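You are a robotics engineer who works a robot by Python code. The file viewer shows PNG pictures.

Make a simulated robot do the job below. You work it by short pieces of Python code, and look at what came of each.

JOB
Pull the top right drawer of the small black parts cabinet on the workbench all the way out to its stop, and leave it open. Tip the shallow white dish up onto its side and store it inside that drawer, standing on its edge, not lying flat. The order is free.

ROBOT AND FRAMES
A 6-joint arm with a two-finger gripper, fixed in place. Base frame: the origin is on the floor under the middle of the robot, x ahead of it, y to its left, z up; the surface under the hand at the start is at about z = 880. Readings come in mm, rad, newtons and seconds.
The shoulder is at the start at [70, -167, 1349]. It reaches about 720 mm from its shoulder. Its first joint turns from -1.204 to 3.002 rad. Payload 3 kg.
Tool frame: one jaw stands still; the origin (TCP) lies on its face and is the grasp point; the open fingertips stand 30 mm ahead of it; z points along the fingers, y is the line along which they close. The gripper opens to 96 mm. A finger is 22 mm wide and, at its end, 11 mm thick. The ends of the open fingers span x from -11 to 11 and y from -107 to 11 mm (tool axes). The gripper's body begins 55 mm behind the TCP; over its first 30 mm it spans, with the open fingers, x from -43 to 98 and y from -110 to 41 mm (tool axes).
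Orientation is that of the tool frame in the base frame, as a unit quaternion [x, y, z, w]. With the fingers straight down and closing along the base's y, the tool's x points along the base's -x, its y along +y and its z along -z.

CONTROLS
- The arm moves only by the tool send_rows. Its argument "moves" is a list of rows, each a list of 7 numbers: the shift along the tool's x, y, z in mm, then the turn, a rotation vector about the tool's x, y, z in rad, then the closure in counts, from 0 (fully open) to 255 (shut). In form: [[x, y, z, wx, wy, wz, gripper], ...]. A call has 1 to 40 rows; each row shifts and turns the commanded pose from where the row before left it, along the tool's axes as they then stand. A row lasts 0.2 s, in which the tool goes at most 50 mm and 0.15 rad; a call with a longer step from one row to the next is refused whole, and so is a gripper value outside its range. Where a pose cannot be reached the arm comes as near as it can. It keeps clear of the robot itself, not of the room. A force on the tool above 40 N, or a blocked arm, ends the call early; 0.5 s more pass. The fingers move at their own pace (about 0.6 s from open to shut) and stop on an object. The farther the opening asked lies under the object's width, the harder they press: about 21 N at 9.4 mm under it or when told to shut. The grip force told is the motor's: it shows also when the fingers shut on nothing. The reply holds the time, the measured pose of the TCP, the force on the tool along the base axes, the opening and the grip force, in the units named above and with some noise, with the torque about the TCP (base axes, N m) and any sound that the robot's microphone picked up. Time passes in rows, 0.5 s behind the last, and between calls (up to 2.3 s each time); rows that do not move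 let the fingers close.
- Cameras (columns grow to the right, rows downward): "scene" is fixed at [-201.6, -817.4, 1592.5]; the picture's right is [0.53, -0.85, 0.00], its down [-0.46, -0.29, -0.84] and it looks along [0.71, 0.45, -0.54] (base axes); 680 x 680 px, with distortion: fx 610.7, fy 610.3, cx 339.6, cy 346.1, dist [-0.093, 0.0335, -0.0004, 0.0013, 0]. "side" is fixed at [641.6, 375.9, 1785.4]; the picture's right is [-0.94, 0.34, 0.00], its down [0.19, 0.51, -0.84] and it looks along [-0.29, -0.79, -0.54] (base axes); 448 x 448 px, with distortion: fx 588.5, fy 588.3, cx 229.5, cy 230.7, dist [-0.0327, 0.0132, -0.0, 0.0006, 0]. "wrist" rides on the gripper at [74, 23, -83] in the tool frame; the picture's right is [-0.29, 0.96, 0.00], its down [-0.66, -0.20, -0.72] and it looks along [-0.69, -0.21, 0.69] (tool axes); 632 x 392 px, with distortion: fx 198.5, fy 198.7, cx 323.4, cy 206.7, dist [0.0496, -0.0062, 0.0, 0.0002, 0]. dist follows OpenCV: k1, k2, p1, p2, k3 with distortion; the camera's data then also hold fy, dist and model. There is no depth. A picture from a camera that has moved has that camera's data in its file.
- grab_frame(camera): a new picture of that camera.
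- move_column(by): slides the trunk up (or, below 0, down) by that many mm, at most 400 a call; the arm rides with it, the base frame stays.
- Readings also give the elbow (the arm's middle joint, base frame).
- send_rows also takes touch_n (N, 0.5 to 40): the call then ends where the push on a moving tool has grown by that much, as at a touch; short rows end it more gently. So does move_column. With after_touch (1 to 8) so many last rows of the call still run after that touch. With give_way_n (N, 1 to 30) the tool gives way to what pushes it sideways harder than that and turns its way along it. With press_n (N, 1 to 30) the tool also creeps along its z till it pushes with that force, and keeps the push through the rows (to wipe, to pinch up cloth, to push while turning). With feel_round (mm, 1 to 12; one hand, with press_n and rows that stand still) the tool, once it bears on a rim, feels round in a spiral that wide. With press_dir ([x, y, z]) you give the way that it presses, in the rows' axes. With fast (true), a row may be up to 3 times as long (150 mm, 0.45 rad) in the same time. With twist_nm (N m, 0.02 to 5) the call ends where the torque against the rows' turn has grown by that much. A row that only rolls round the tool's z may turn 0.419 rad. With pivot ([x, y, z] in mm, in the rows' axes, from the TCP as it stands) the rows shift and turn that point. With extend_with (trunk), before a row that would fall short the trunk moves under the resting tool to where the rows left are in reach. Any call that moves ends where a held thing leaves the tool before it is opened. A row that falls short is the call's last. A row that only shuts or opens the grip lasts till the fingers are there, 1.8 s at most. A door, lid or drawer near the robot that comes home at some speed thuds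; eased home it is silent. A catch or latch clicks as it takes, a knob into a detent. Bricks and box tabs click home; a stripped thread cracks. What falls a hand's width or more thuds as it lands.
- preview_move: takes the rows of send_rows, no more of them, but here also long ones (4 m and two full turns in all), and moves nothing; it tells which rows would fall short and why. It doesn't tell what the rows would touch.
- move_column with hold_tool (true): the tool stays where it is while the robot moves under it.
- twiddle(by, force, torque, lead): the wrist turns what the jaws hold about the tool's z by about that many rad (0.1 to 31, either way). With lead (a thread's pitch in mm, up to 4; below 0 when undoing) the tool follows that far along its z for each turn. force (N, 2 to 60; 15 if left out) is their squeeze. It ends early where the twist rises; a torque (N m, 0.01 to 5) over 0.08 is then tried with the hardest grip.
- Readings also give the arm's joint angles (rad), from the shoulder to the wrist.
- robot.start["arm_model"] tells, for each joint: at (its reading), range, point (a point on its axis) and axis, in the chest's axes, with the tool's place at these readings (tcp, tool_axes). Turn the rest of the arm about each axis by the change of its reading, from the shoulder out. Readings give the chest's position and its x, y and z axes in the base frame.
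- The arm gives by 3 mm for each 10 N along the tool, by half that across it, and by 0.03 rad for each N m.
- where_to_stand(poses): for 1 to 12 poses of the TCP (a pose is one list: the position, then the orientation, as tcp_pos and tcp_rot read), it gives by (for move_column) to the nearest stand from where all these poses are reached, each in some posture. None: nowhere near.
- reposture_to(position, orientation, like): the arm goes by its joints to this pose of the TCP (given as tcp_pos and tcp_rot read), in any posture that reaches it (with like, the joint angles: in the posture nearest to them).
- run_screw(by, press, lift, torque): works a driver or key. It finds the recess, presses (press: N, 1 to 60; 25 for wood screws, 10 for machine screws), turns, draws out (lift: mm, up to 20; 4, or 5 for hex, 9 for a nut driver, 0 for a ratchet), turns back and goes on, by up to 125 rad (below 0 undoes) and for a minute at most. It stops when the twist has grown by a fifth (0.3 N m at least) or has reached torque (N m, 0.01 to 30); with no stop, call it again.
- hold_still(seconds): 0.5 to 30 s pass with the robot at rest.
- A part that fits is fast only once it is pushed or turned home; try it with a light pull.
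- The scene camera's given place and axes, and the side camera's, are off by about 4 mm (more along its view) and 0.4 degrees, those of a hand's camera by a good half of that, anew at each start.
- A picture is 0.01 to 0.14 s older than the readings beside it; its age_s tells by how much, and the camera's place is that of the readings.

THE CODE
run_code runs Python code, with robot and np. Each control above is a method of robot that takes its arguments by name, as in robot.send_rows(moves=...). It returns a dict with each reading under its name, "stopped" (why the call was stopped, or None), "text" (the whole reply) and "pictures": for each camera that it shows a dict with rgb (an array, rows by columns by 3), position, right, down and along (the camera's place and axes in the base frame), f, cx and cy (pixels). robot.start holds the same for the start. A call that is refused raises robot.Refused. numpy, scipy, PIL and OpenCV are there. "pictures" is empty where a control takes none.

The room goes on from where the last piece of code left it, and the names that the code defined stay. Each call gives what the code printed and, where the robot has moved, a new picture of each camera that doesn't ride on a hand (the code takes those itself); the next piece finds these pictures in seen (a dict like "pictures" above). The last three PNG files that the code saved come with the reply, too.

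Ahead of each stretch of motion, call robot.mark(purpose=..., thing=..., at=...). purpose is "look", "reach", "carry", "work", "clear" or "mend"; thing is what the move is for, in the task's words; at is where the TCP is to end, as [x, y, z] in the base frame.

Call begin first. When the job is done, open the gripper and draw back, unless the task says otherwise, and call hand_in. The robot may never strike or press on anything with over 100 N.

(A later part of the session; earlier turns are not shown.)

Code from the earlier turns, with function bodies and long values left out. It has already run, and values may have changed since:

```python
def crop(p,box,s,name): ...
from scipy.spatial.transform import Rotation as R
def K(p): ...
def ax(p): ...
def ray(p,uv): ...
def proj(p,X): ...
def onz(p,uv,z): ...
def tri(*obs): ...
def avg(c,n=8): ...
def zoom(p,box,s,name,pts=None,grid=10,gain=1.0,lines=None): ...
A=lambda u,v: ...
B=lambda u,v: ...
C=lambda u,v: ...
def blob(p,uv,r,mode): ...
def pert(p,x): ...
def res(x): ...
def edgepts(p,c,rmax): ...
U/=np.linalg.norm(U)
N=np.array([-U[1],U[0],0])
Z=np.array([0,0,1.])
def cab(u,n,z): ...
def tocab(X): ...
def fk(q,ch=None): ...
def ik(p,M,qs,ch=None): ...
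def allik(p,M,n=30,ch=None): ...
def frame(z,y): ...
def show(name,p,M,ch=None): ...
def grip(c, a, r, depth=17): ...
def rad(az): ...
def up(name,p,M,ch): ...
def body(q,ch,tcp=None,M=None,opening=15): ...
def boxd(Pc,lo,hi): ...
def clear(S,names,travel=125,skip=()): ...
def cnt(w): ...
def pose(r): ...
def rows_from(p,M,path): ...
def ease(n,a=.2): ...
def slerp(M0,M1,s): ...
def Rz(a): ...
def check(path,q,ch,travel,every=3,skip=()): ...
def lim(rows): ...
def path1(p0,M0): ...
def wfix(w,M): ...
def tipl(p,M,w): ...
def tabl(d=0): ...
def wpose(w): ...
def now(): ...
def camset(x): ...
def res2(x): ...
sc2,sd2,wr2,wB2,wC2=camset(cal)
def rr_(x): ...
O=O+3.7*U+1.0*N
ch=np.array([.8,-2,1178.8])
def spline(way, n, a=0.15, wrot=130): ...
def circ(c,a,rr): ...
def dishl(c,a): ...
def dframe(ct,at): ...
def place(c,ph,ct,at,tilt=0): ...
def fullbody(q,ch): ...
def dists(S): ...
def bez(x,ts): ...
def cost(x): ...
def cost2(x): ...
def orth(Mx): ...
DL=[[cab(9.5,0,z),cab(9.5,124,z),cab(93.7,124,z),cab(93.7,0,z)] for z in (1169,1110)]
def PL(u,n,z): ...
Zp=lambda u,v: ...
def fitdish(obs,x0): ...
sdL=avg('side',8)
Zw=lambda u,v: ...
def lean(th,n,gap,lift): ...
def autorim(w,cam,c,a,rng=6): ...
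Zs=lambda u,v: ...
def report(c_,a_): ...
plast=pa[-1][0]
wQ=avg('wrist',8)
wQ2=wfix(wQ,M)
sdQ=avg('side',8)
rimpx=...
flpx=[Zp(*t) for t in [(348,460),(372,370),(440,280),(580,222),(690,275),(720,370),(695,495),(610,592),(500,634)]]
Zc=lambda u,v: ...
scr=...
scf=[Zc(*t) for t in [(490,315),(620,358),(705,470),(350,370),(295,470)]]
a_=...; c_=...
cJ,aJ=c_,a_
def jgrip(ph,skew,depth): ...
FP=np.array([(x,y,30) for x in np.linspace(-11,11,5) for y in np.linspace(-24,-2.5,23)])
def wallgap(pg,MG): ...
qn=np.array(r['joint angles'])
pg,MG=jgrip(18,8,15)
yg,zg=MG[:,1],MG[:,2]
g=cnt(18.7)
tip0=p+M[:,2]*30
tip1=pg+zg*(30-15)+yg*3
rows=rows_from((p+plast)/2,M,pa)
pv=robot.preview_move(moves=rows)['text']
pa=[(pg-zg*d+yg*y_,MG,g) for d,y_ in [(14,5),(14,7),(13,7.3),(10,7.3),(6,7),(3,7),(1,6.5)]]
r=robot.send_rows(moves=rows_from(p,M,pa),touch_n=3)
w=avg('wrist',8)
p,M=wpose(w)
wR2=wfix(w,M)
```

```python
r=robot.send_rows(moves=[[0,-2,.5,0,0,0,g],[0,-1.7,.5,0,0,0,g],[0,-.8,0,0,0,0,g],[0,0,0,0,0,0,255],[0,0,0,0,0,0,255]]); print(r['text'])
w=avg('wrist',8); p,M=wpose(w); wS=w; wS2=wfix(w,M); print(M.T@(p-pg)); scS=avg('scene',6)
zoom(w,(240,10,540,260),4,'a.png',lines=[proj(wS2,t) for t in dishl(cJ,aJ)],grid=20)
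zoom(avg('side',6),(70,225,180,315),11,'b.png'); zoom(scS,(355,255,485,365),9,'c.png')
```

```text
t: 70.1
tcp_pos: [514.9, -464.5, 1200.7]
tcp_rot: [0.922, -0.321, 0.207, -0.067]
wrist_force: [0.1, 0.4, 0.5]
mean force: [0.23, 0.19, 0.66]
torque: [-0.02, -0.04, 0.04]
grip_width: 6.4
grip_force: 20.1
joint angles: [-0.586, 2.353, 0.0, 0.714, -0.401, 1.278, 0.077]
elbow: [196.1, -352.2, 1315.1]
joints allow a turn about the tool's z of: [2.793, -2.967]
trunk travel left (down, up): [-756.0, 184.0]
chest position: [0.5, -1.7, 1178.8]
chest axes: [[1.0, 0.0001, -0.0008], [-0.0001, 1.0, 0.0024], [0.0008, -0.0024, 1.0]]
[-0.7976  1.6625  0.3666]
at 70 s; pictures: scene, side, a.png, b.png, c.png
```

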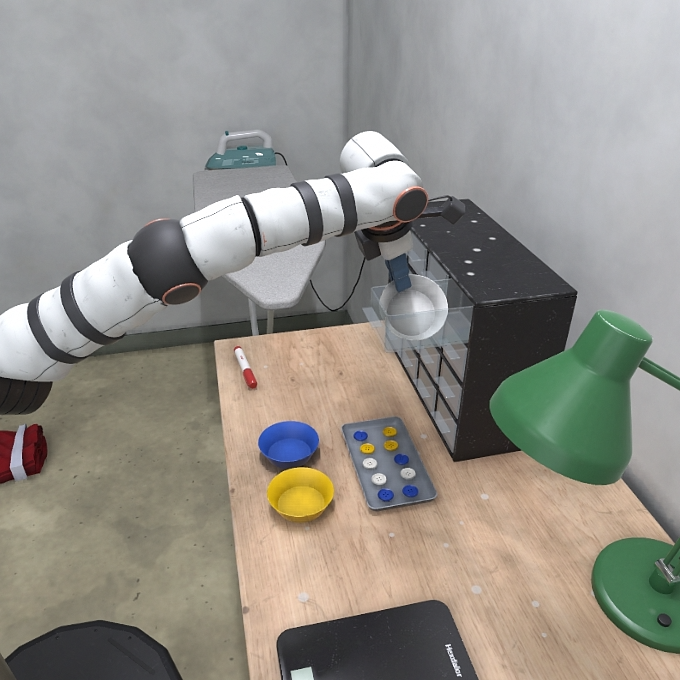

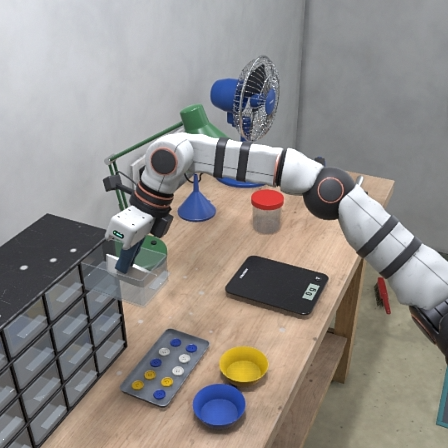

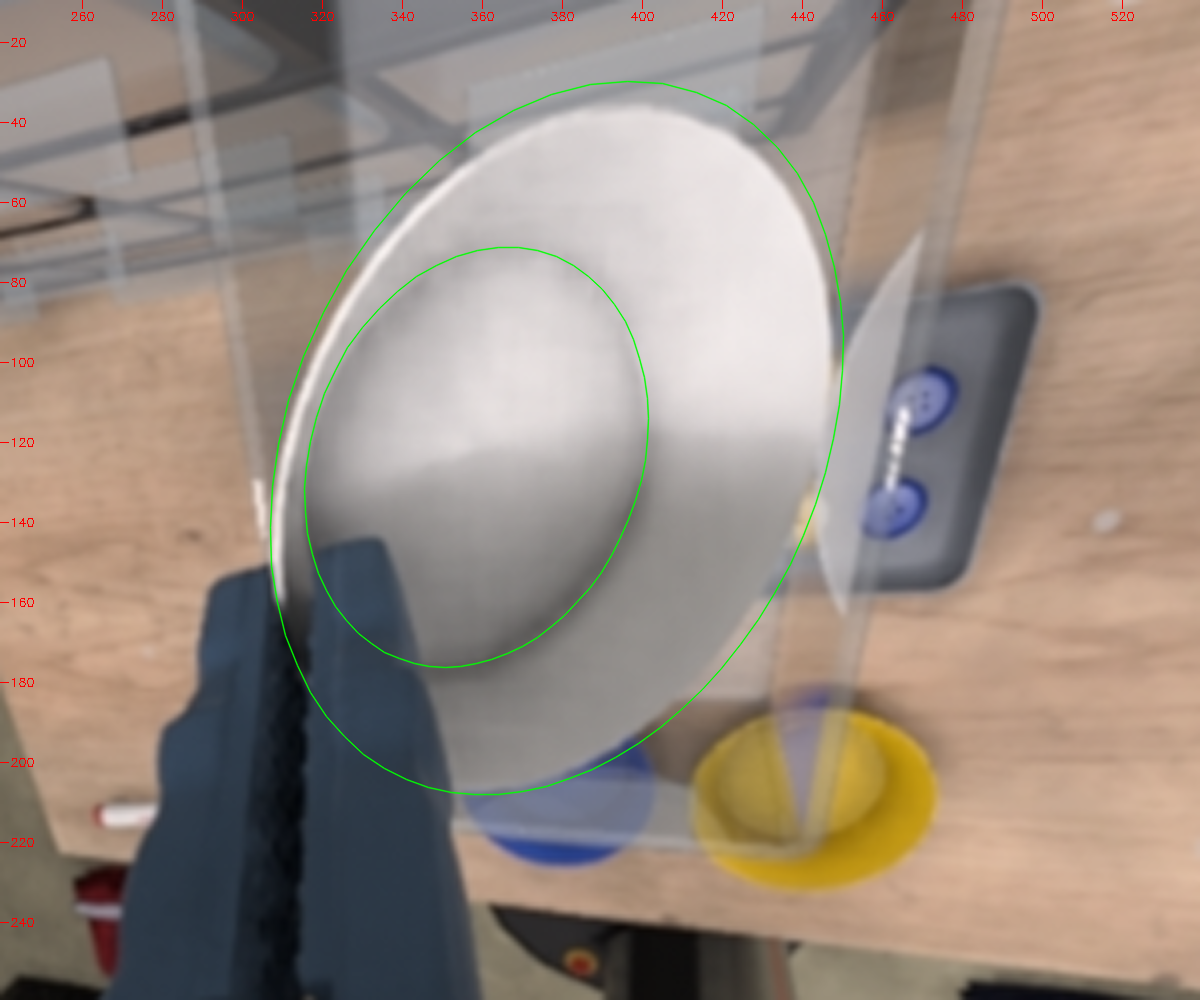

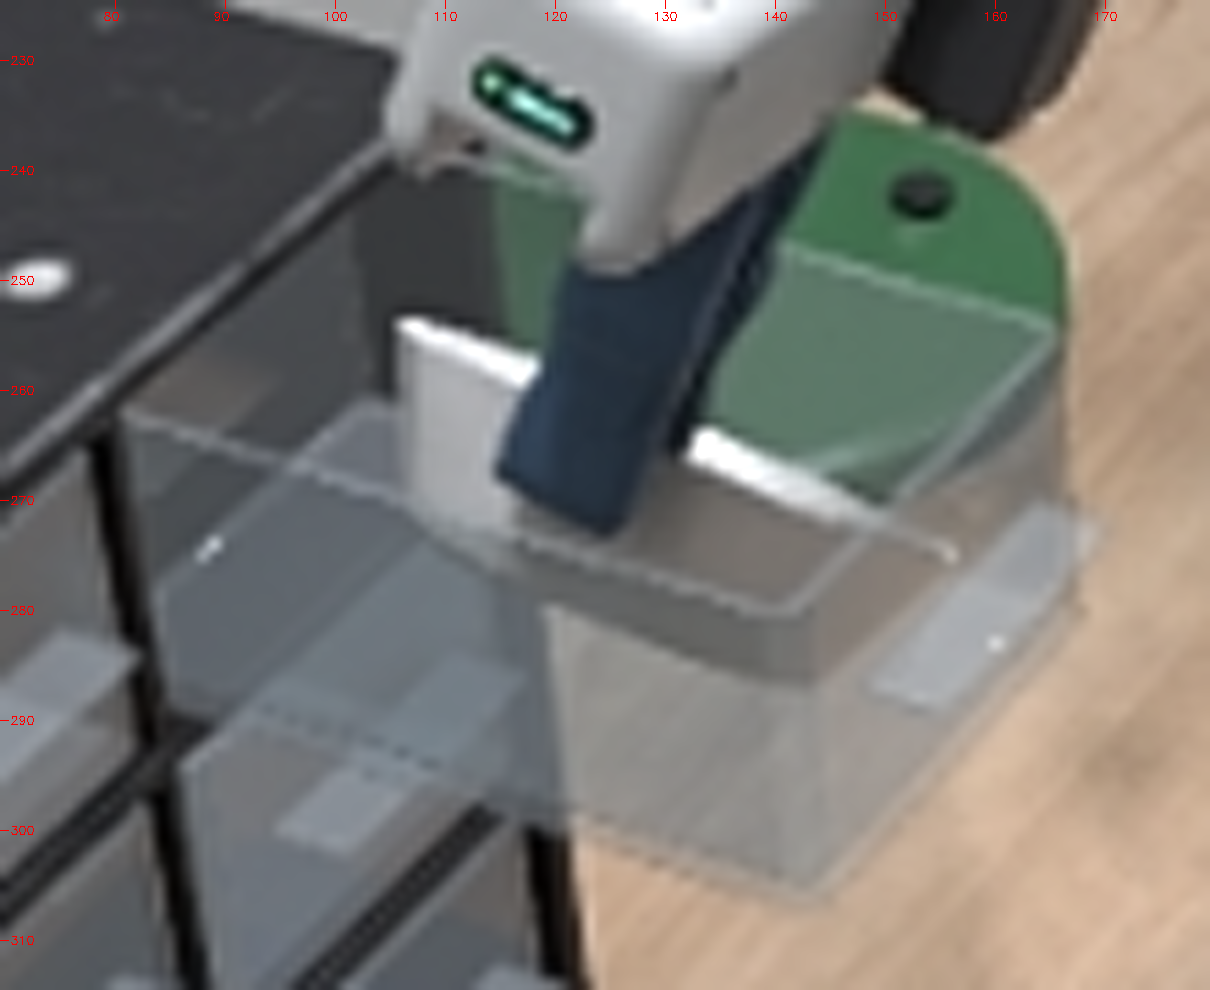

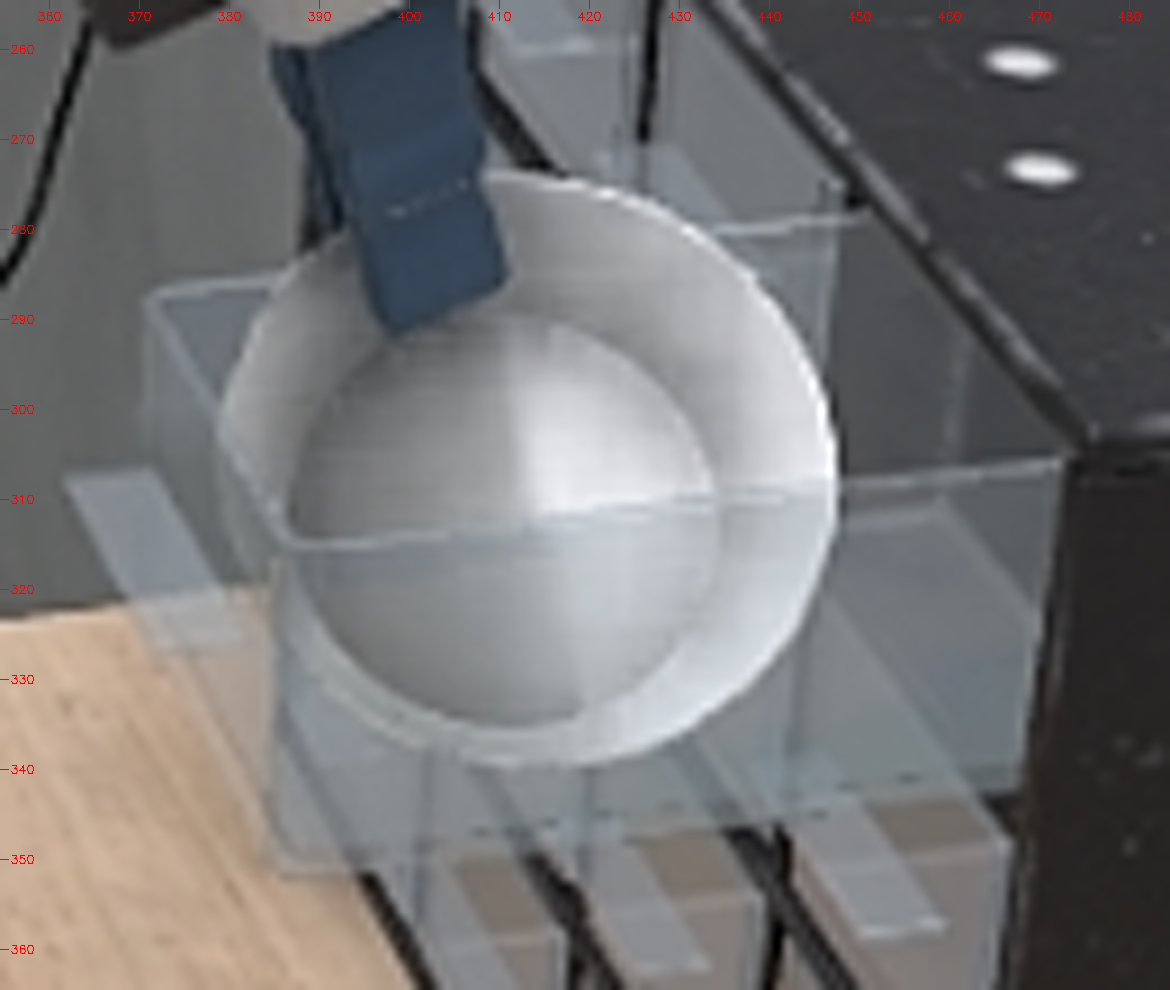

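```python
cN=cab(47.4,72.8,1156.7); ct3,at3=M.T@(cN-p),M.T@aJ
aT=-U*np.cos(np.radians(23))+Z*np.sin(np.radians(23))
rv=np.cross(aJ,aT); rv*=np.arcsin(np.linalg.norm(rv))/np.linalg.norm(rv)
cT=lean(np.radians(23),69,2.5,3); print(tocab(cT))
pa=[]
for s_ in ease(9,.3):
    Ms=R.from_rotvec(rv*s_).as_matrix()@M; c=cN+(cT-cN)*s_+Z*1.5*np.sin(np.pi*s_**.6)-U*1.2*np.sin(np.pi*s_)+N*3.8*(s_-s_**2)*.7; a=Ms@at3
    T=np.array([tocab(v) for v in np.r_[circ(c,a,50),circ(c-30*a,a,36)]]); T=T[T[:,2]<1169]; print(round(s_,2),T.min(0),T.max(0))
    pa.append((c-Ms@ct3,Ms,255))
q=check(pa,np.array(r['joint angles']),ch,125,4)
rows=rows_from(p,M,pa); pv=robot.preview_move(moves=rows)['text']; print(lim(rows),pv)
```

```text
[  53.3   69.  1158.4]
0.03 [  10.2   23.  1110.9] [  94.3  122.6 1166. ]
0.12 [  11.7   22.8 1111.5] [  94.4  122.5 1167.2]
0.26 [  14.5   22.4 1111.8] [  94.5  122.2 1168.3]
0.42 [  17.9   21.9 1112.1] [  94.5  121.8 1168.8]
0.58 [  21.8   21.3 1112.3] [  92.9  121.1 1168.6]
0.74 [  26.    20.5 1112.6] [  90.9  120.5 1167.9]
0.88 [  30.2   19.7 1113.1] [  90.9  119.7 1168.9]
0.97 [  32.9   19.2 1112.7] [  89.7  119.1 1167.2]
1.0 [  33.8   19.1 1112.5] [  89.8  118.9 1167.7]
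0 [-0.6   2.34  0.    0.7  -0.38  1.28  0.06] 0.0 {'cab': (69, 'fixed'), 'tabs': (111, 'fixed'), 'drawer': (-5, 'fixed'), 'lamp': (194, 'wrist'), 'table': (240, 'upper')}
4 [-0.54  2.22  0.    0.73 -0.22  1.25 -0.05] 0.0 {'cab': (68, 'fixed'), 'tabs': (118, 'fixed'), 'drawer': (2, 'fixed'), 'lamp': (141, 'wrist'), 'table': (240, 'upper')}
8 [-0.54  2.13  0.    0.73 -0.05  1.25 -0.14] 0.0 {'cab': (67, 'fixed'), 'tabs': (121, 'fixed'), 'drawer': (6, 'fixed'), 'lamp': (105, 'wrist'), 'table': (240, 'upper')}
(9, np.float64(3.6), np.float64(0.072)) every row is in reach
at 70 s; pictures: scene, side
```

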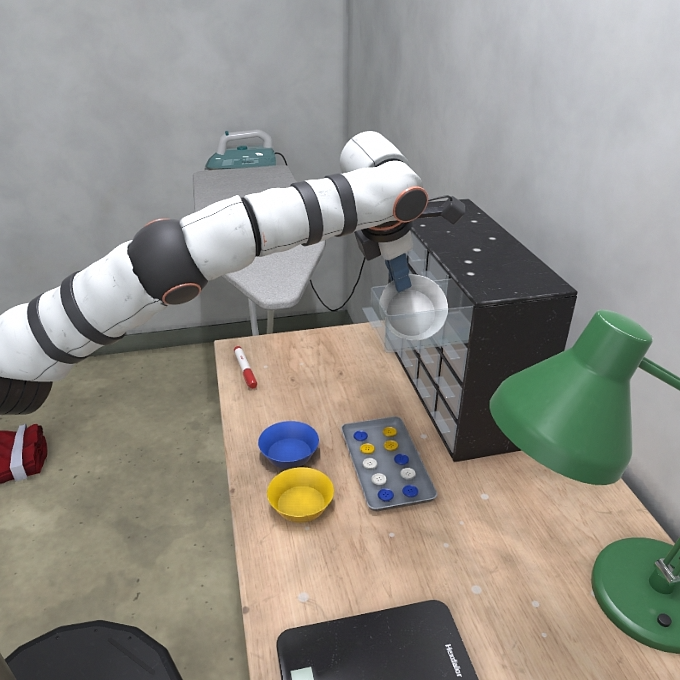

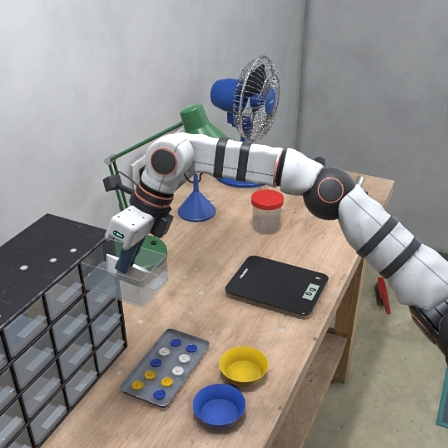

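```python
pa=[(pp-U*2.2*np.sin(np.pi*s_**.8),Ms,g_) for (pp,Ms,g_),s_ in zip(pa,ease(9,.3))]
robot.mark(purpose='mend',thing='shallow white dish',at=[float(v) for v in (pa[-1][0]+U*2-Z*3).round()])
r=robot.send_rows(moves=rows_from(p,M,pa)); print(r['text'])
w=avg('wrist',8); p,M=wpose(w); wT=w; wT2=wfix(w,M); scT=avg('scene',6); sdT=avg('side',6)
c_,a_=p+M@ct3,M@at3; print(tocab(c_),np.degrees(np.arcsin(a_@np.array([N,Z]).T)))
zoom(w,(240,10,540,260),4,'a.png',lines=[proj(wT2,t) for t in dishl(c_,a_)],grid=20)
zoom(sdT,(70,225,180,315),11,'b.png',lines=[proj(sd2,t) for t in [circ(c_,a_,50.2),circ(c_-30*a_,a_,36)]])
zoom(scT,(355,255,485,365),9,'c.png',lines=[proj(sc2,t) for t in dishl(c_,a_)])
```

```text
t: 72.9
tcp_pos: [506.3, -477.6, 1211.3]
tcp_rot: [0.87, -0.3, 0.277, -0.277]
wrist_force: [0.2, -0.6, -0.4]
torque: [0.02, -0.04, -0.01]
grip_width: 6.4
grip_force: 19.8
joint angles: [-0.515, 2.133, 0.0, 0.754, -0.077, 1.246, -0.129]
elbow: [159.5, -391.2, 1289.0]
joints allow a turn about the tool's z of: [3.142, -2.793]
trunk travel left (down, up): [-756.0, 184.0]
chest position: [0.3, -2.3, 1178.8]
chest axes: [[1.0, 0.0, -0.0006], [0.0, 1.0, 0.003], [0.0006, -0.003, 1.0]]
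[  51.4   69.1 1159.3] [-0.2225 23.13  ]
at 73 s; pictures: scene, side, a.png, b.png, c.png
```

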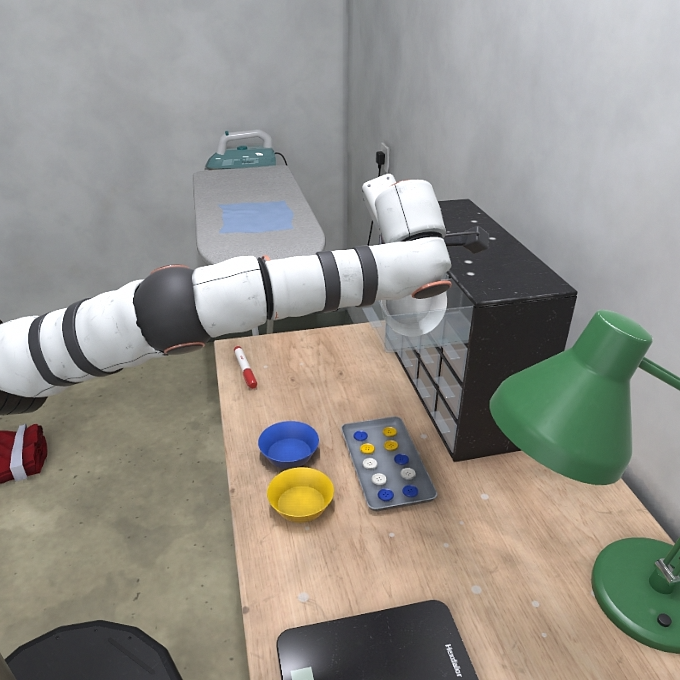

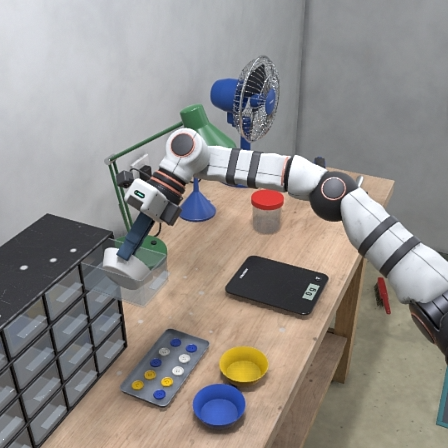

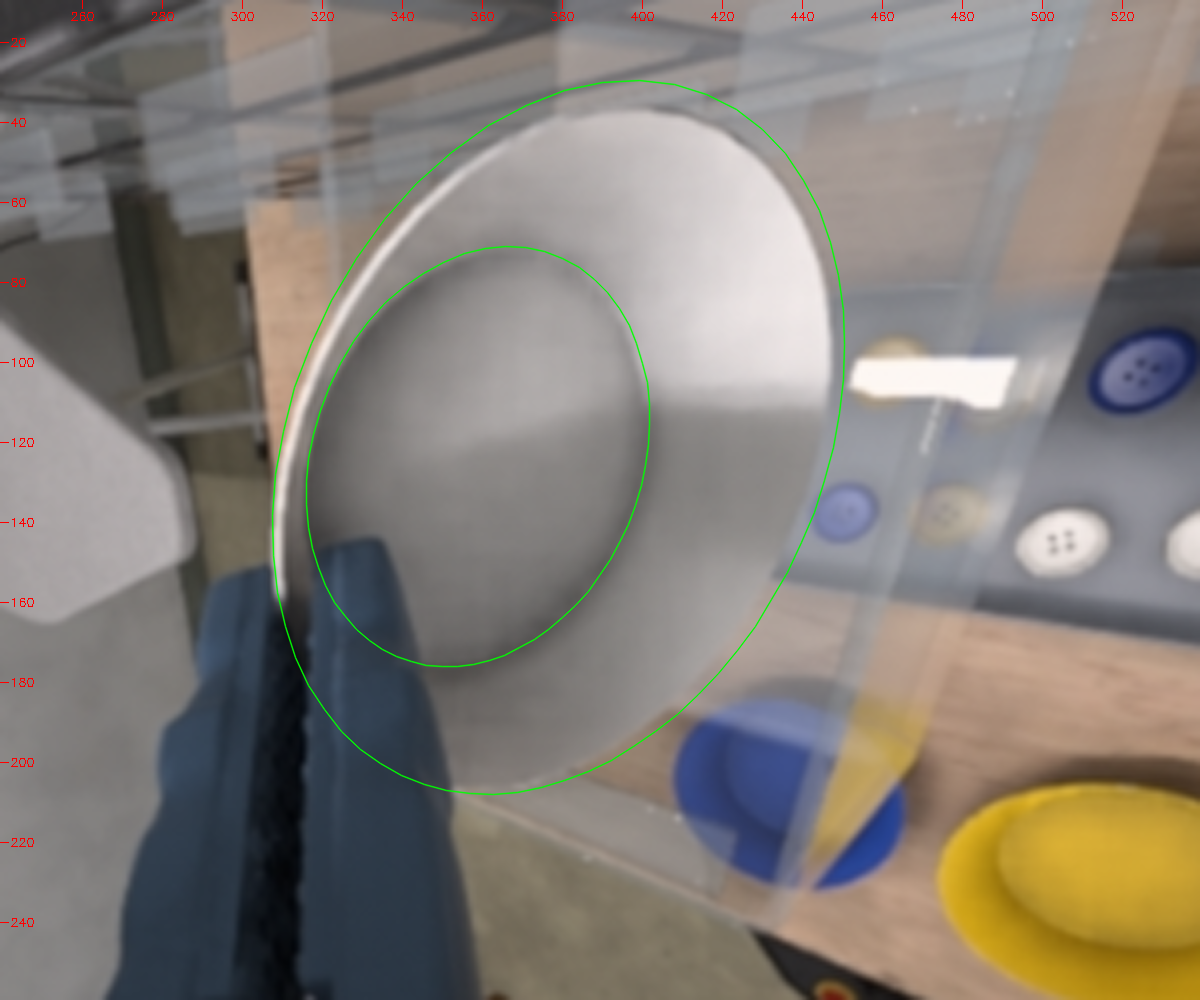

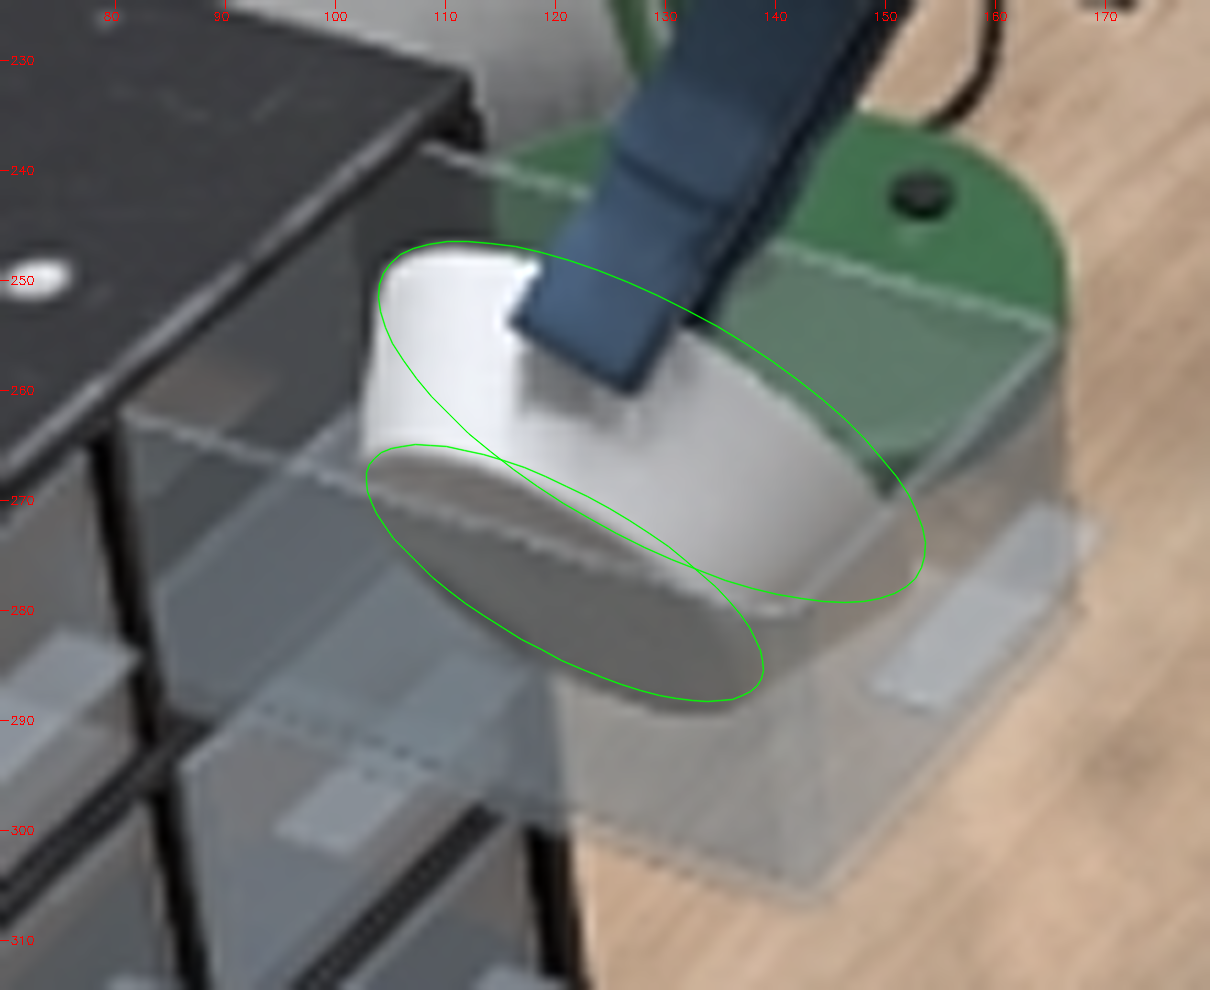

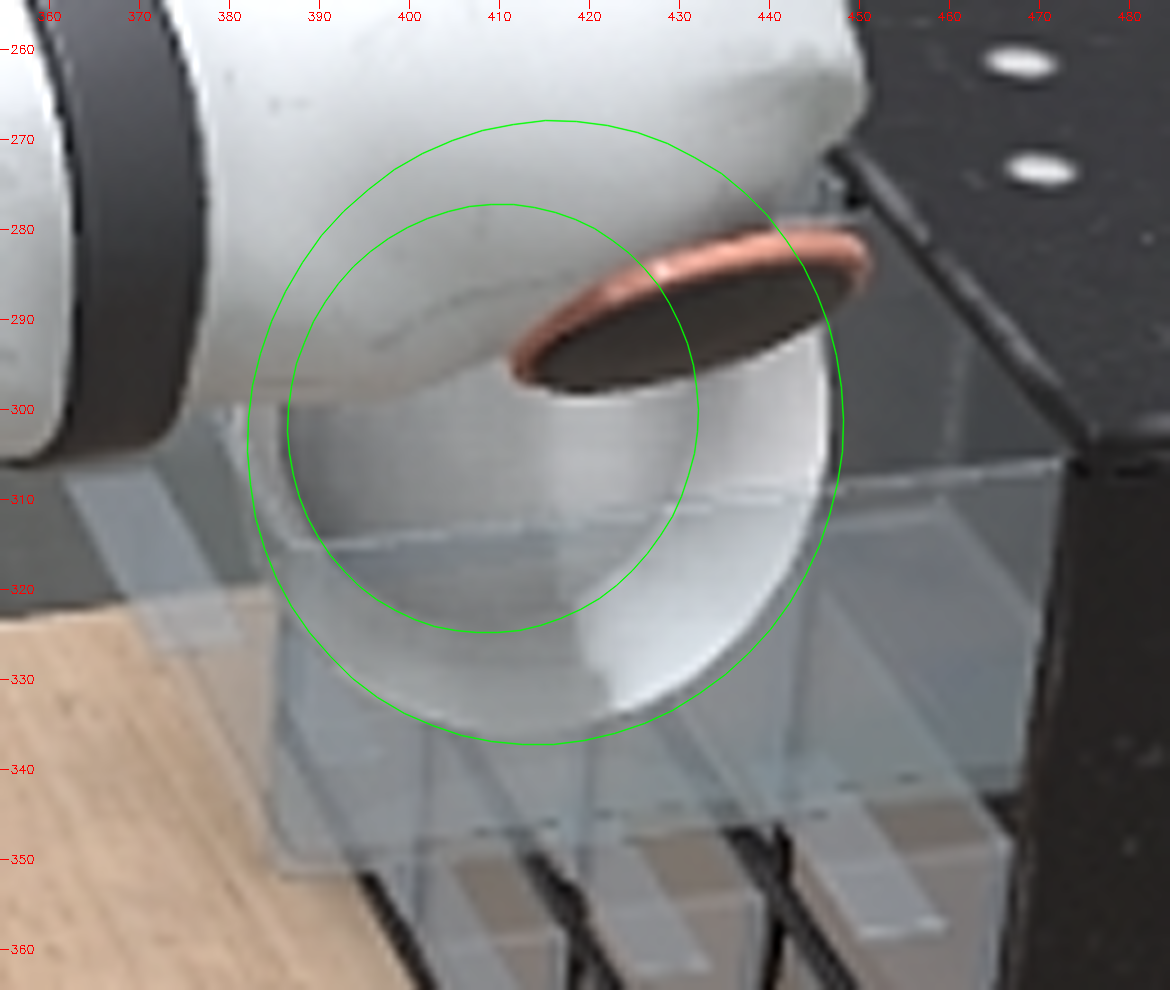

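```python
px=autorim(wS,wS2,cJ,aJ,9)
pxT=[Zp(*t) for t in [(272,530),(283,440),(318,335),(375,243),(455,165),(540,122),(630,108),(720,130),(790,200),(826,300),(831,400),(815,500),(740,640),(650,732),(520,788)]]
flT=[Zp(*t) for t in [(350,365),(420,285),(520,255),(610,305),(646,410),(620,530),(560,620),(460,672)]]
sdr=[Zs(*t) for t in [(380,285),(400,256),(450,247),(510,253),(720,343),(800,400),(870,470)]]
sdb=[Zs(*t) for t in [(364,485),(375,462),(430,454),(520,477),(620,528),(700,587),(757,660),(735,705),(670,713),(580,688),(490,637),(400,555)]]
c1,a1=fitdish([(wT2,pxT,0,50.2,1),(wT2,flT,27.8,35.5,.5)],[52,70,1159,.4,0])
c_,a_=fitdish([(wT2,pxT,0,50.2,1),(wT2,flT,27.8,35.5,.5),(sd2,sdr,0,50.2,1),(sd2,sdb,30,36,1),(sc2,[Zc(829,400),Zc(805,540),Zc(735,648),Zc(630,713)],0,50,1)],[52,70,1159,.4,0]); report(c_,a_)
zoom(wT,(240,10,540,260),4,'a.png',lines=[proj(wT2,t) for t in dishl(c_,a_)],grid=20)
zoom(sdT,(70,225,180,315),11,'b.png',lines=[proj(sd2,t) for t in [circ(c_,a_,50.2),circ(c_-30*a_,a_,36)]])
```

```text
centre [  54.    70.9 1157. ] lean,yaw [24.4 -0.6] rms 0.3
centre [  53.3   70.5 1158. ] lean,yaw [22.5  0.6] rms 0.92
rim min [  34.1   20.3 1111.7] max [  72.4  120.7 1204.4]
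base min [  67.2   34.  1113. ] max [  94.9  106.5 1180.1]
at 73 s; pictures: a.png, b.png
```

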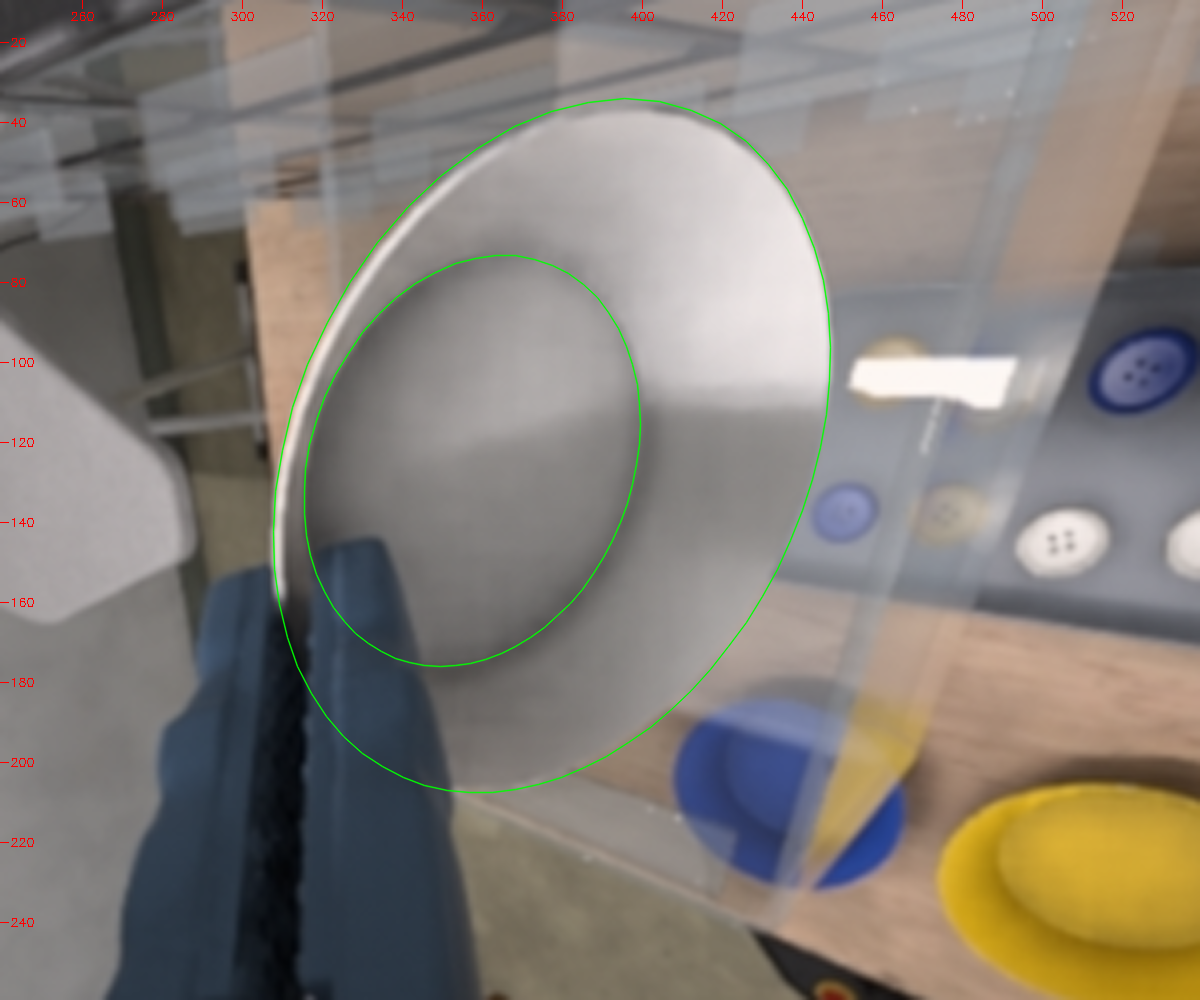

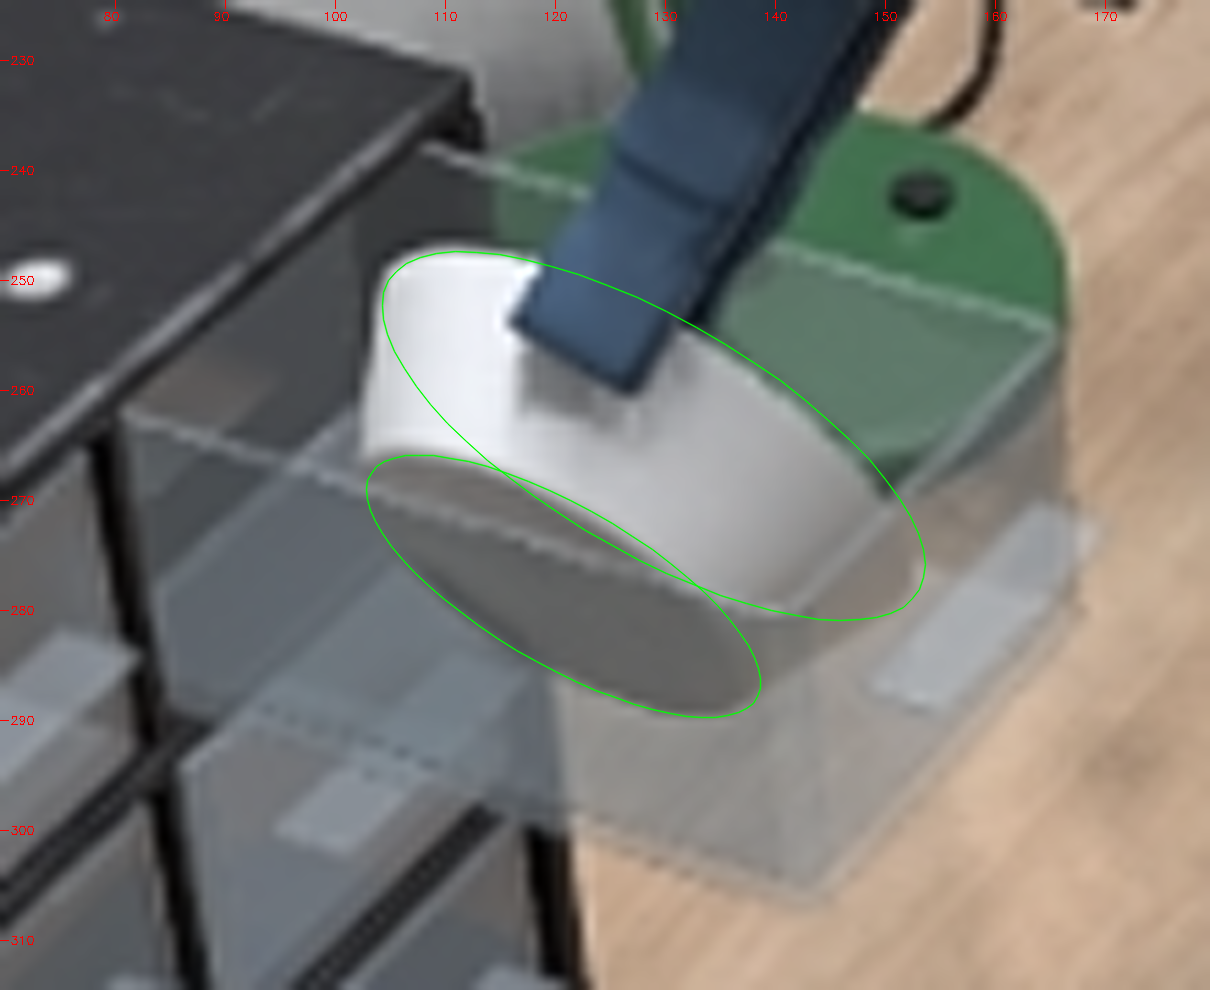

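```python
ct3,at3=M.T@(c_-p),M.T@a_
du,dz=1.8,2.2
for i in range(5):
    r=robot.send_rows(moves=[[*map(float,M.T@(U*du-Z*dz)),0,0,0,255]]+[[0,0,0,0,0,0,255]]*2); F=np.array(r['mean force']); print(du,dz,'F u,n,z',F@U,F@N,F[2],r['grip_width'])
    fu=-F@U; fz=F[2]-.42*max(fu,0)
    du=0 if fu>.7 else .8; dz=0 if fz>1.0 else .8
    if du==0 and dz==0: break
w=avg('wrist',8); p,M=wpose(w); wT2=wfix(w,M); scT=avg('scene',6); sdT=avg('side',6)
c_,a_=p+M@ct3,M@at3; print(tocab(c_),np.degrees(np.arcsin(a_@np.array([N,Z]).T)))
zoom(w,(240,10,540,260),4,'a.png',lines=[proj(wT2,t) for t in dishl(c_,a_)],grid=20)
zoom(sdT,(70,225,180,315),11,'b.png')
zoom(sdL,(70,225,180,315),11,'c.png')
```

```text
1.8 2.2 F u,n,z -1.4561940762649732 -0.15968347519640752 0.58 6.4
0 0.8 F u,n,z -2.024077561273869 0.6165306366658747 2.05 6.4
[  54.7   70.5 1155.3] [ 0.6004 22.4975]
at 74 s; pictures: scene, side, a.png, b.png, c.png
```

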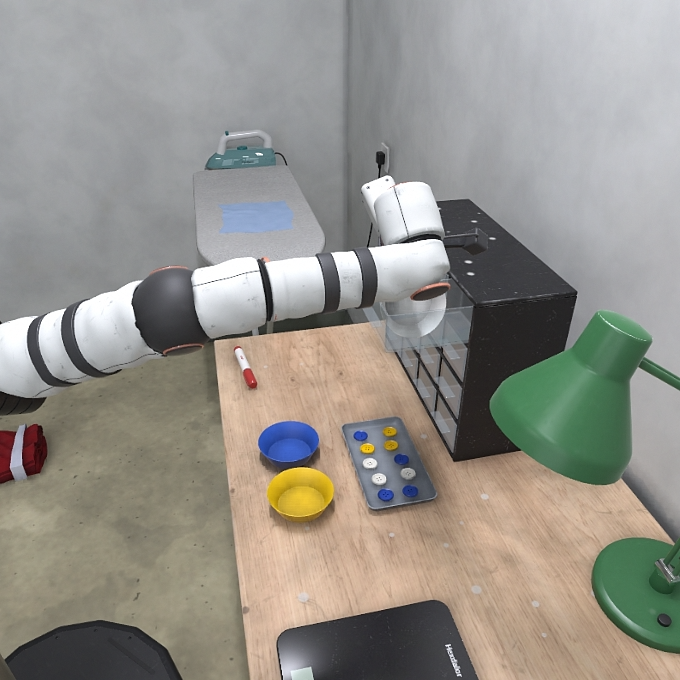

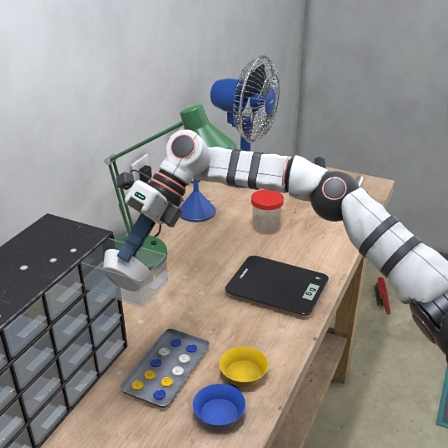

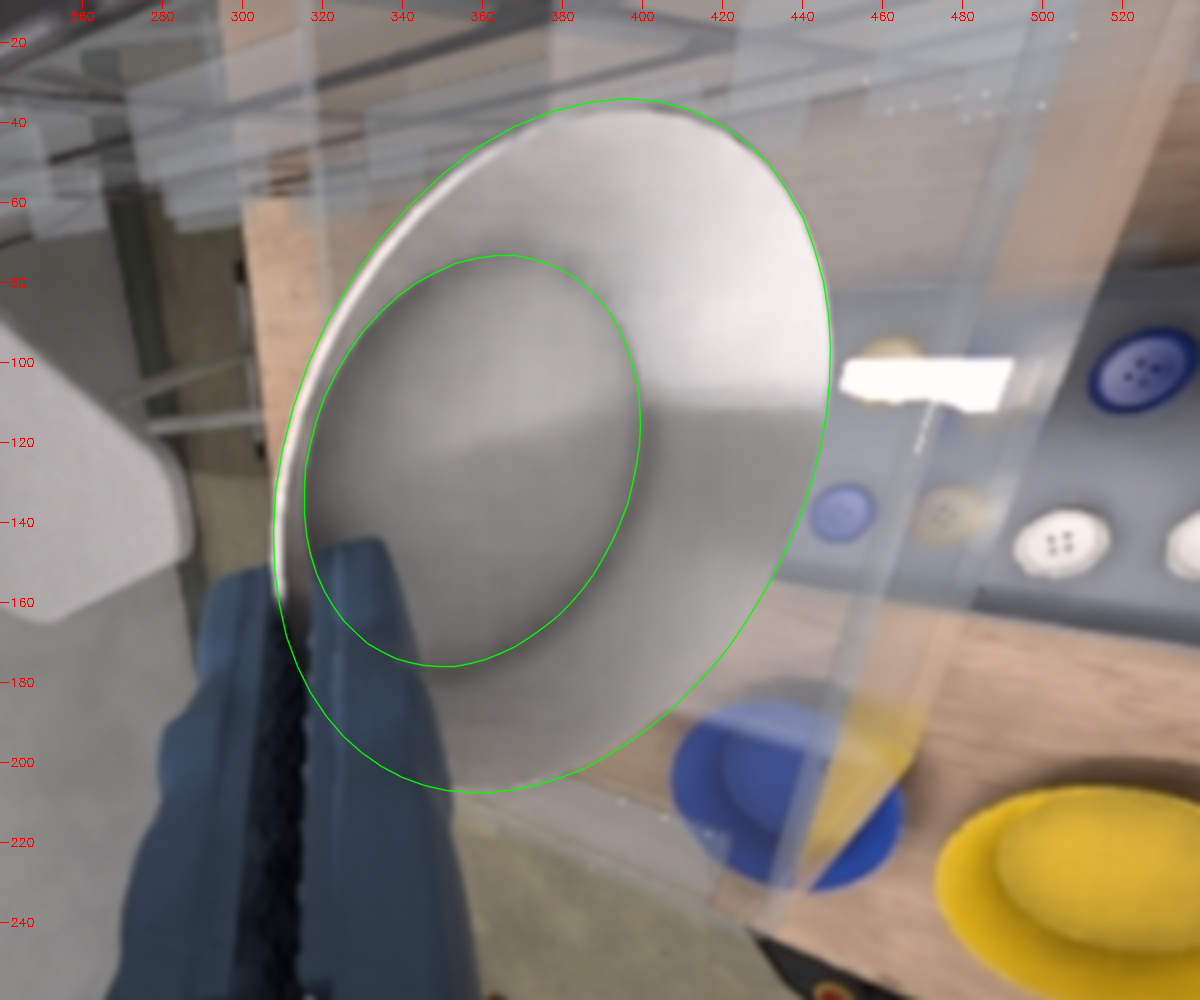

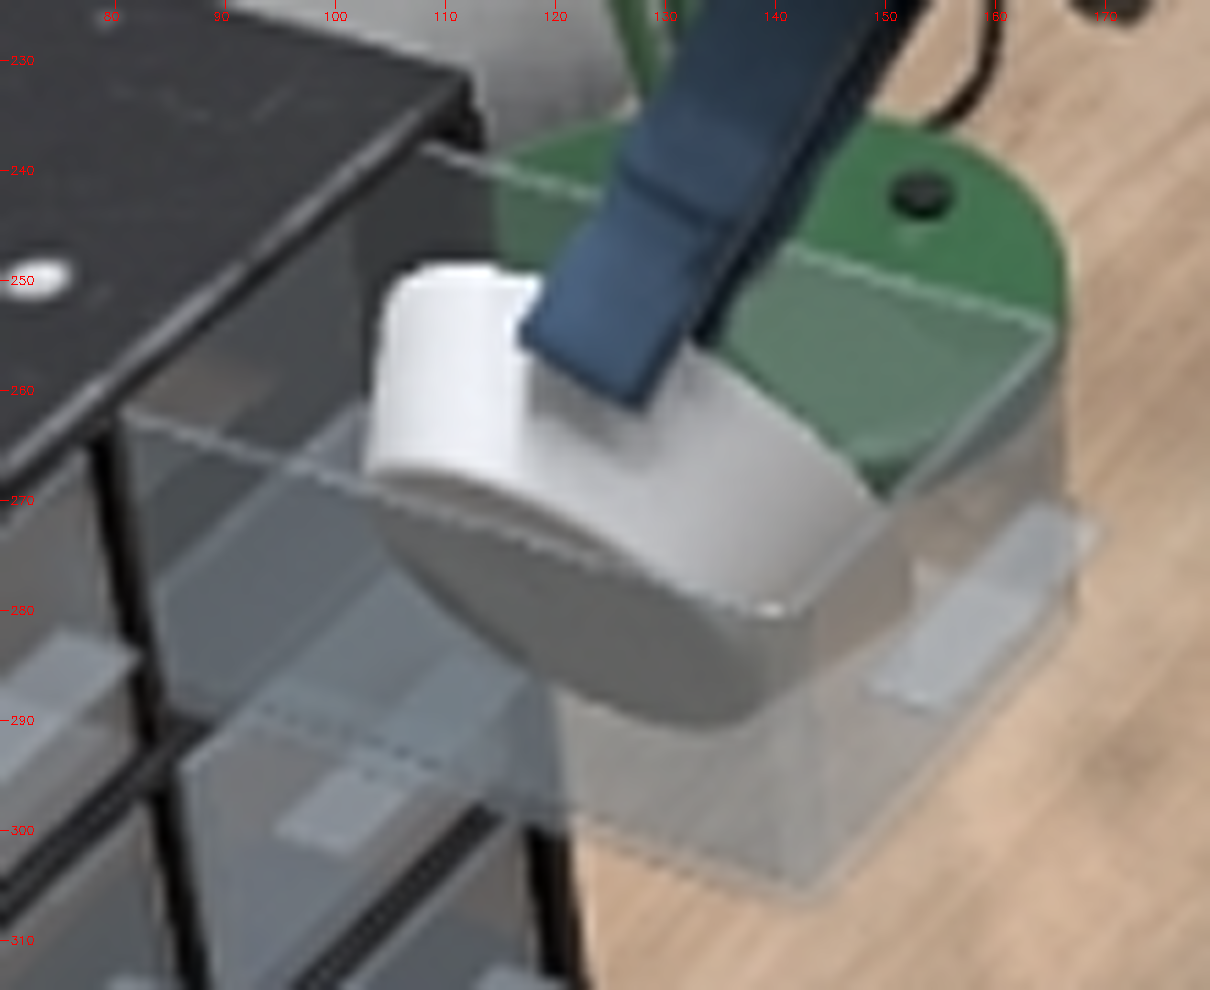

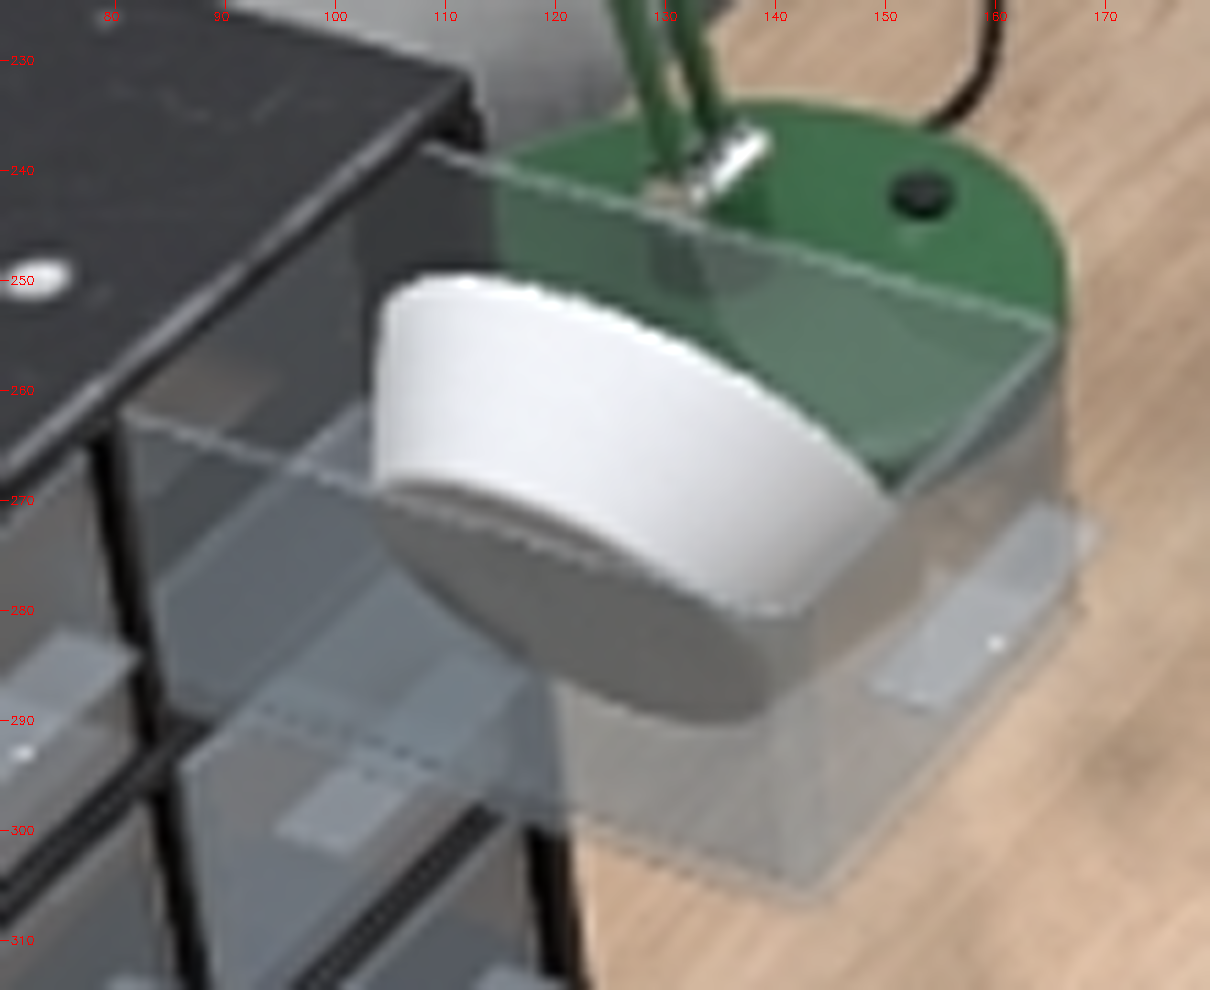

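```python
yk,zk=M[:,1],M[:,2]
r=robot.send_rows(moves=[[*map(float,M.T@(N*1.2-U*.15)),0,0,0,255]]); print(r['wrist_force'])
pend=p-zk*40+Z*45+N*85-U*10; Mend=Rz(np.radians(18))@M
robot.mark(purpose='clear',thing='shallow white dish',at=[float(v) for v in pend.round()])
g=cnt(25)
r=robot.send_rows(moves=rows_from(p,M,[(p-Z*.1,M,g),(p-Z*.3+yk*.5,M,g),(p-Z*.3+yk*1.8,M,g),(p-Z*.3+yk*3.3,M,g)])); print(r['text'])
w=avg('wrist',8); p,M=wpose(w); wU=w; wU2=wfix(w,M); sdU=avg('side',8)
zoom(w,(240,10,540,260),4,'a.png',lines=[proj(wU2,t) for t in dishl(c_,a_)],grid=20)
zoom(sdU,(70,225,180,315),11,'b.png')
```

```text
[-2.7, -1.4, 2.4]
t: 76.1
tcp_pos: [505.0, -478.5, 1205.1]
tcp_rot: [0.87, -0.3, 0.277, -0.277]
wrist_force: [-0.3, 0.4, -0.1]
torque: [-0.02, -0.03, 0.02]
grip_width: 24.6
grip_force: 0.0
joint angles: [-0.511, 2.122, 0.0, 0.771, -0.086, 1.232, -0.134]
elbow: [160.4, -391.9, 1283.8]
joints allow a turn about the tool's z of: [3.142, -2.793]
trunk travel left (down, up): [-756.0, 184.0]
chest position: [1.5, -3.0, 1179.7]
chest axes: [[1.0, 0.0, -0.0005], [0.0, 1.0, 0.003], [0.0005, -0.003, 1.0]]
at 76 s; pictures: scene, side, a.png, b.png
```

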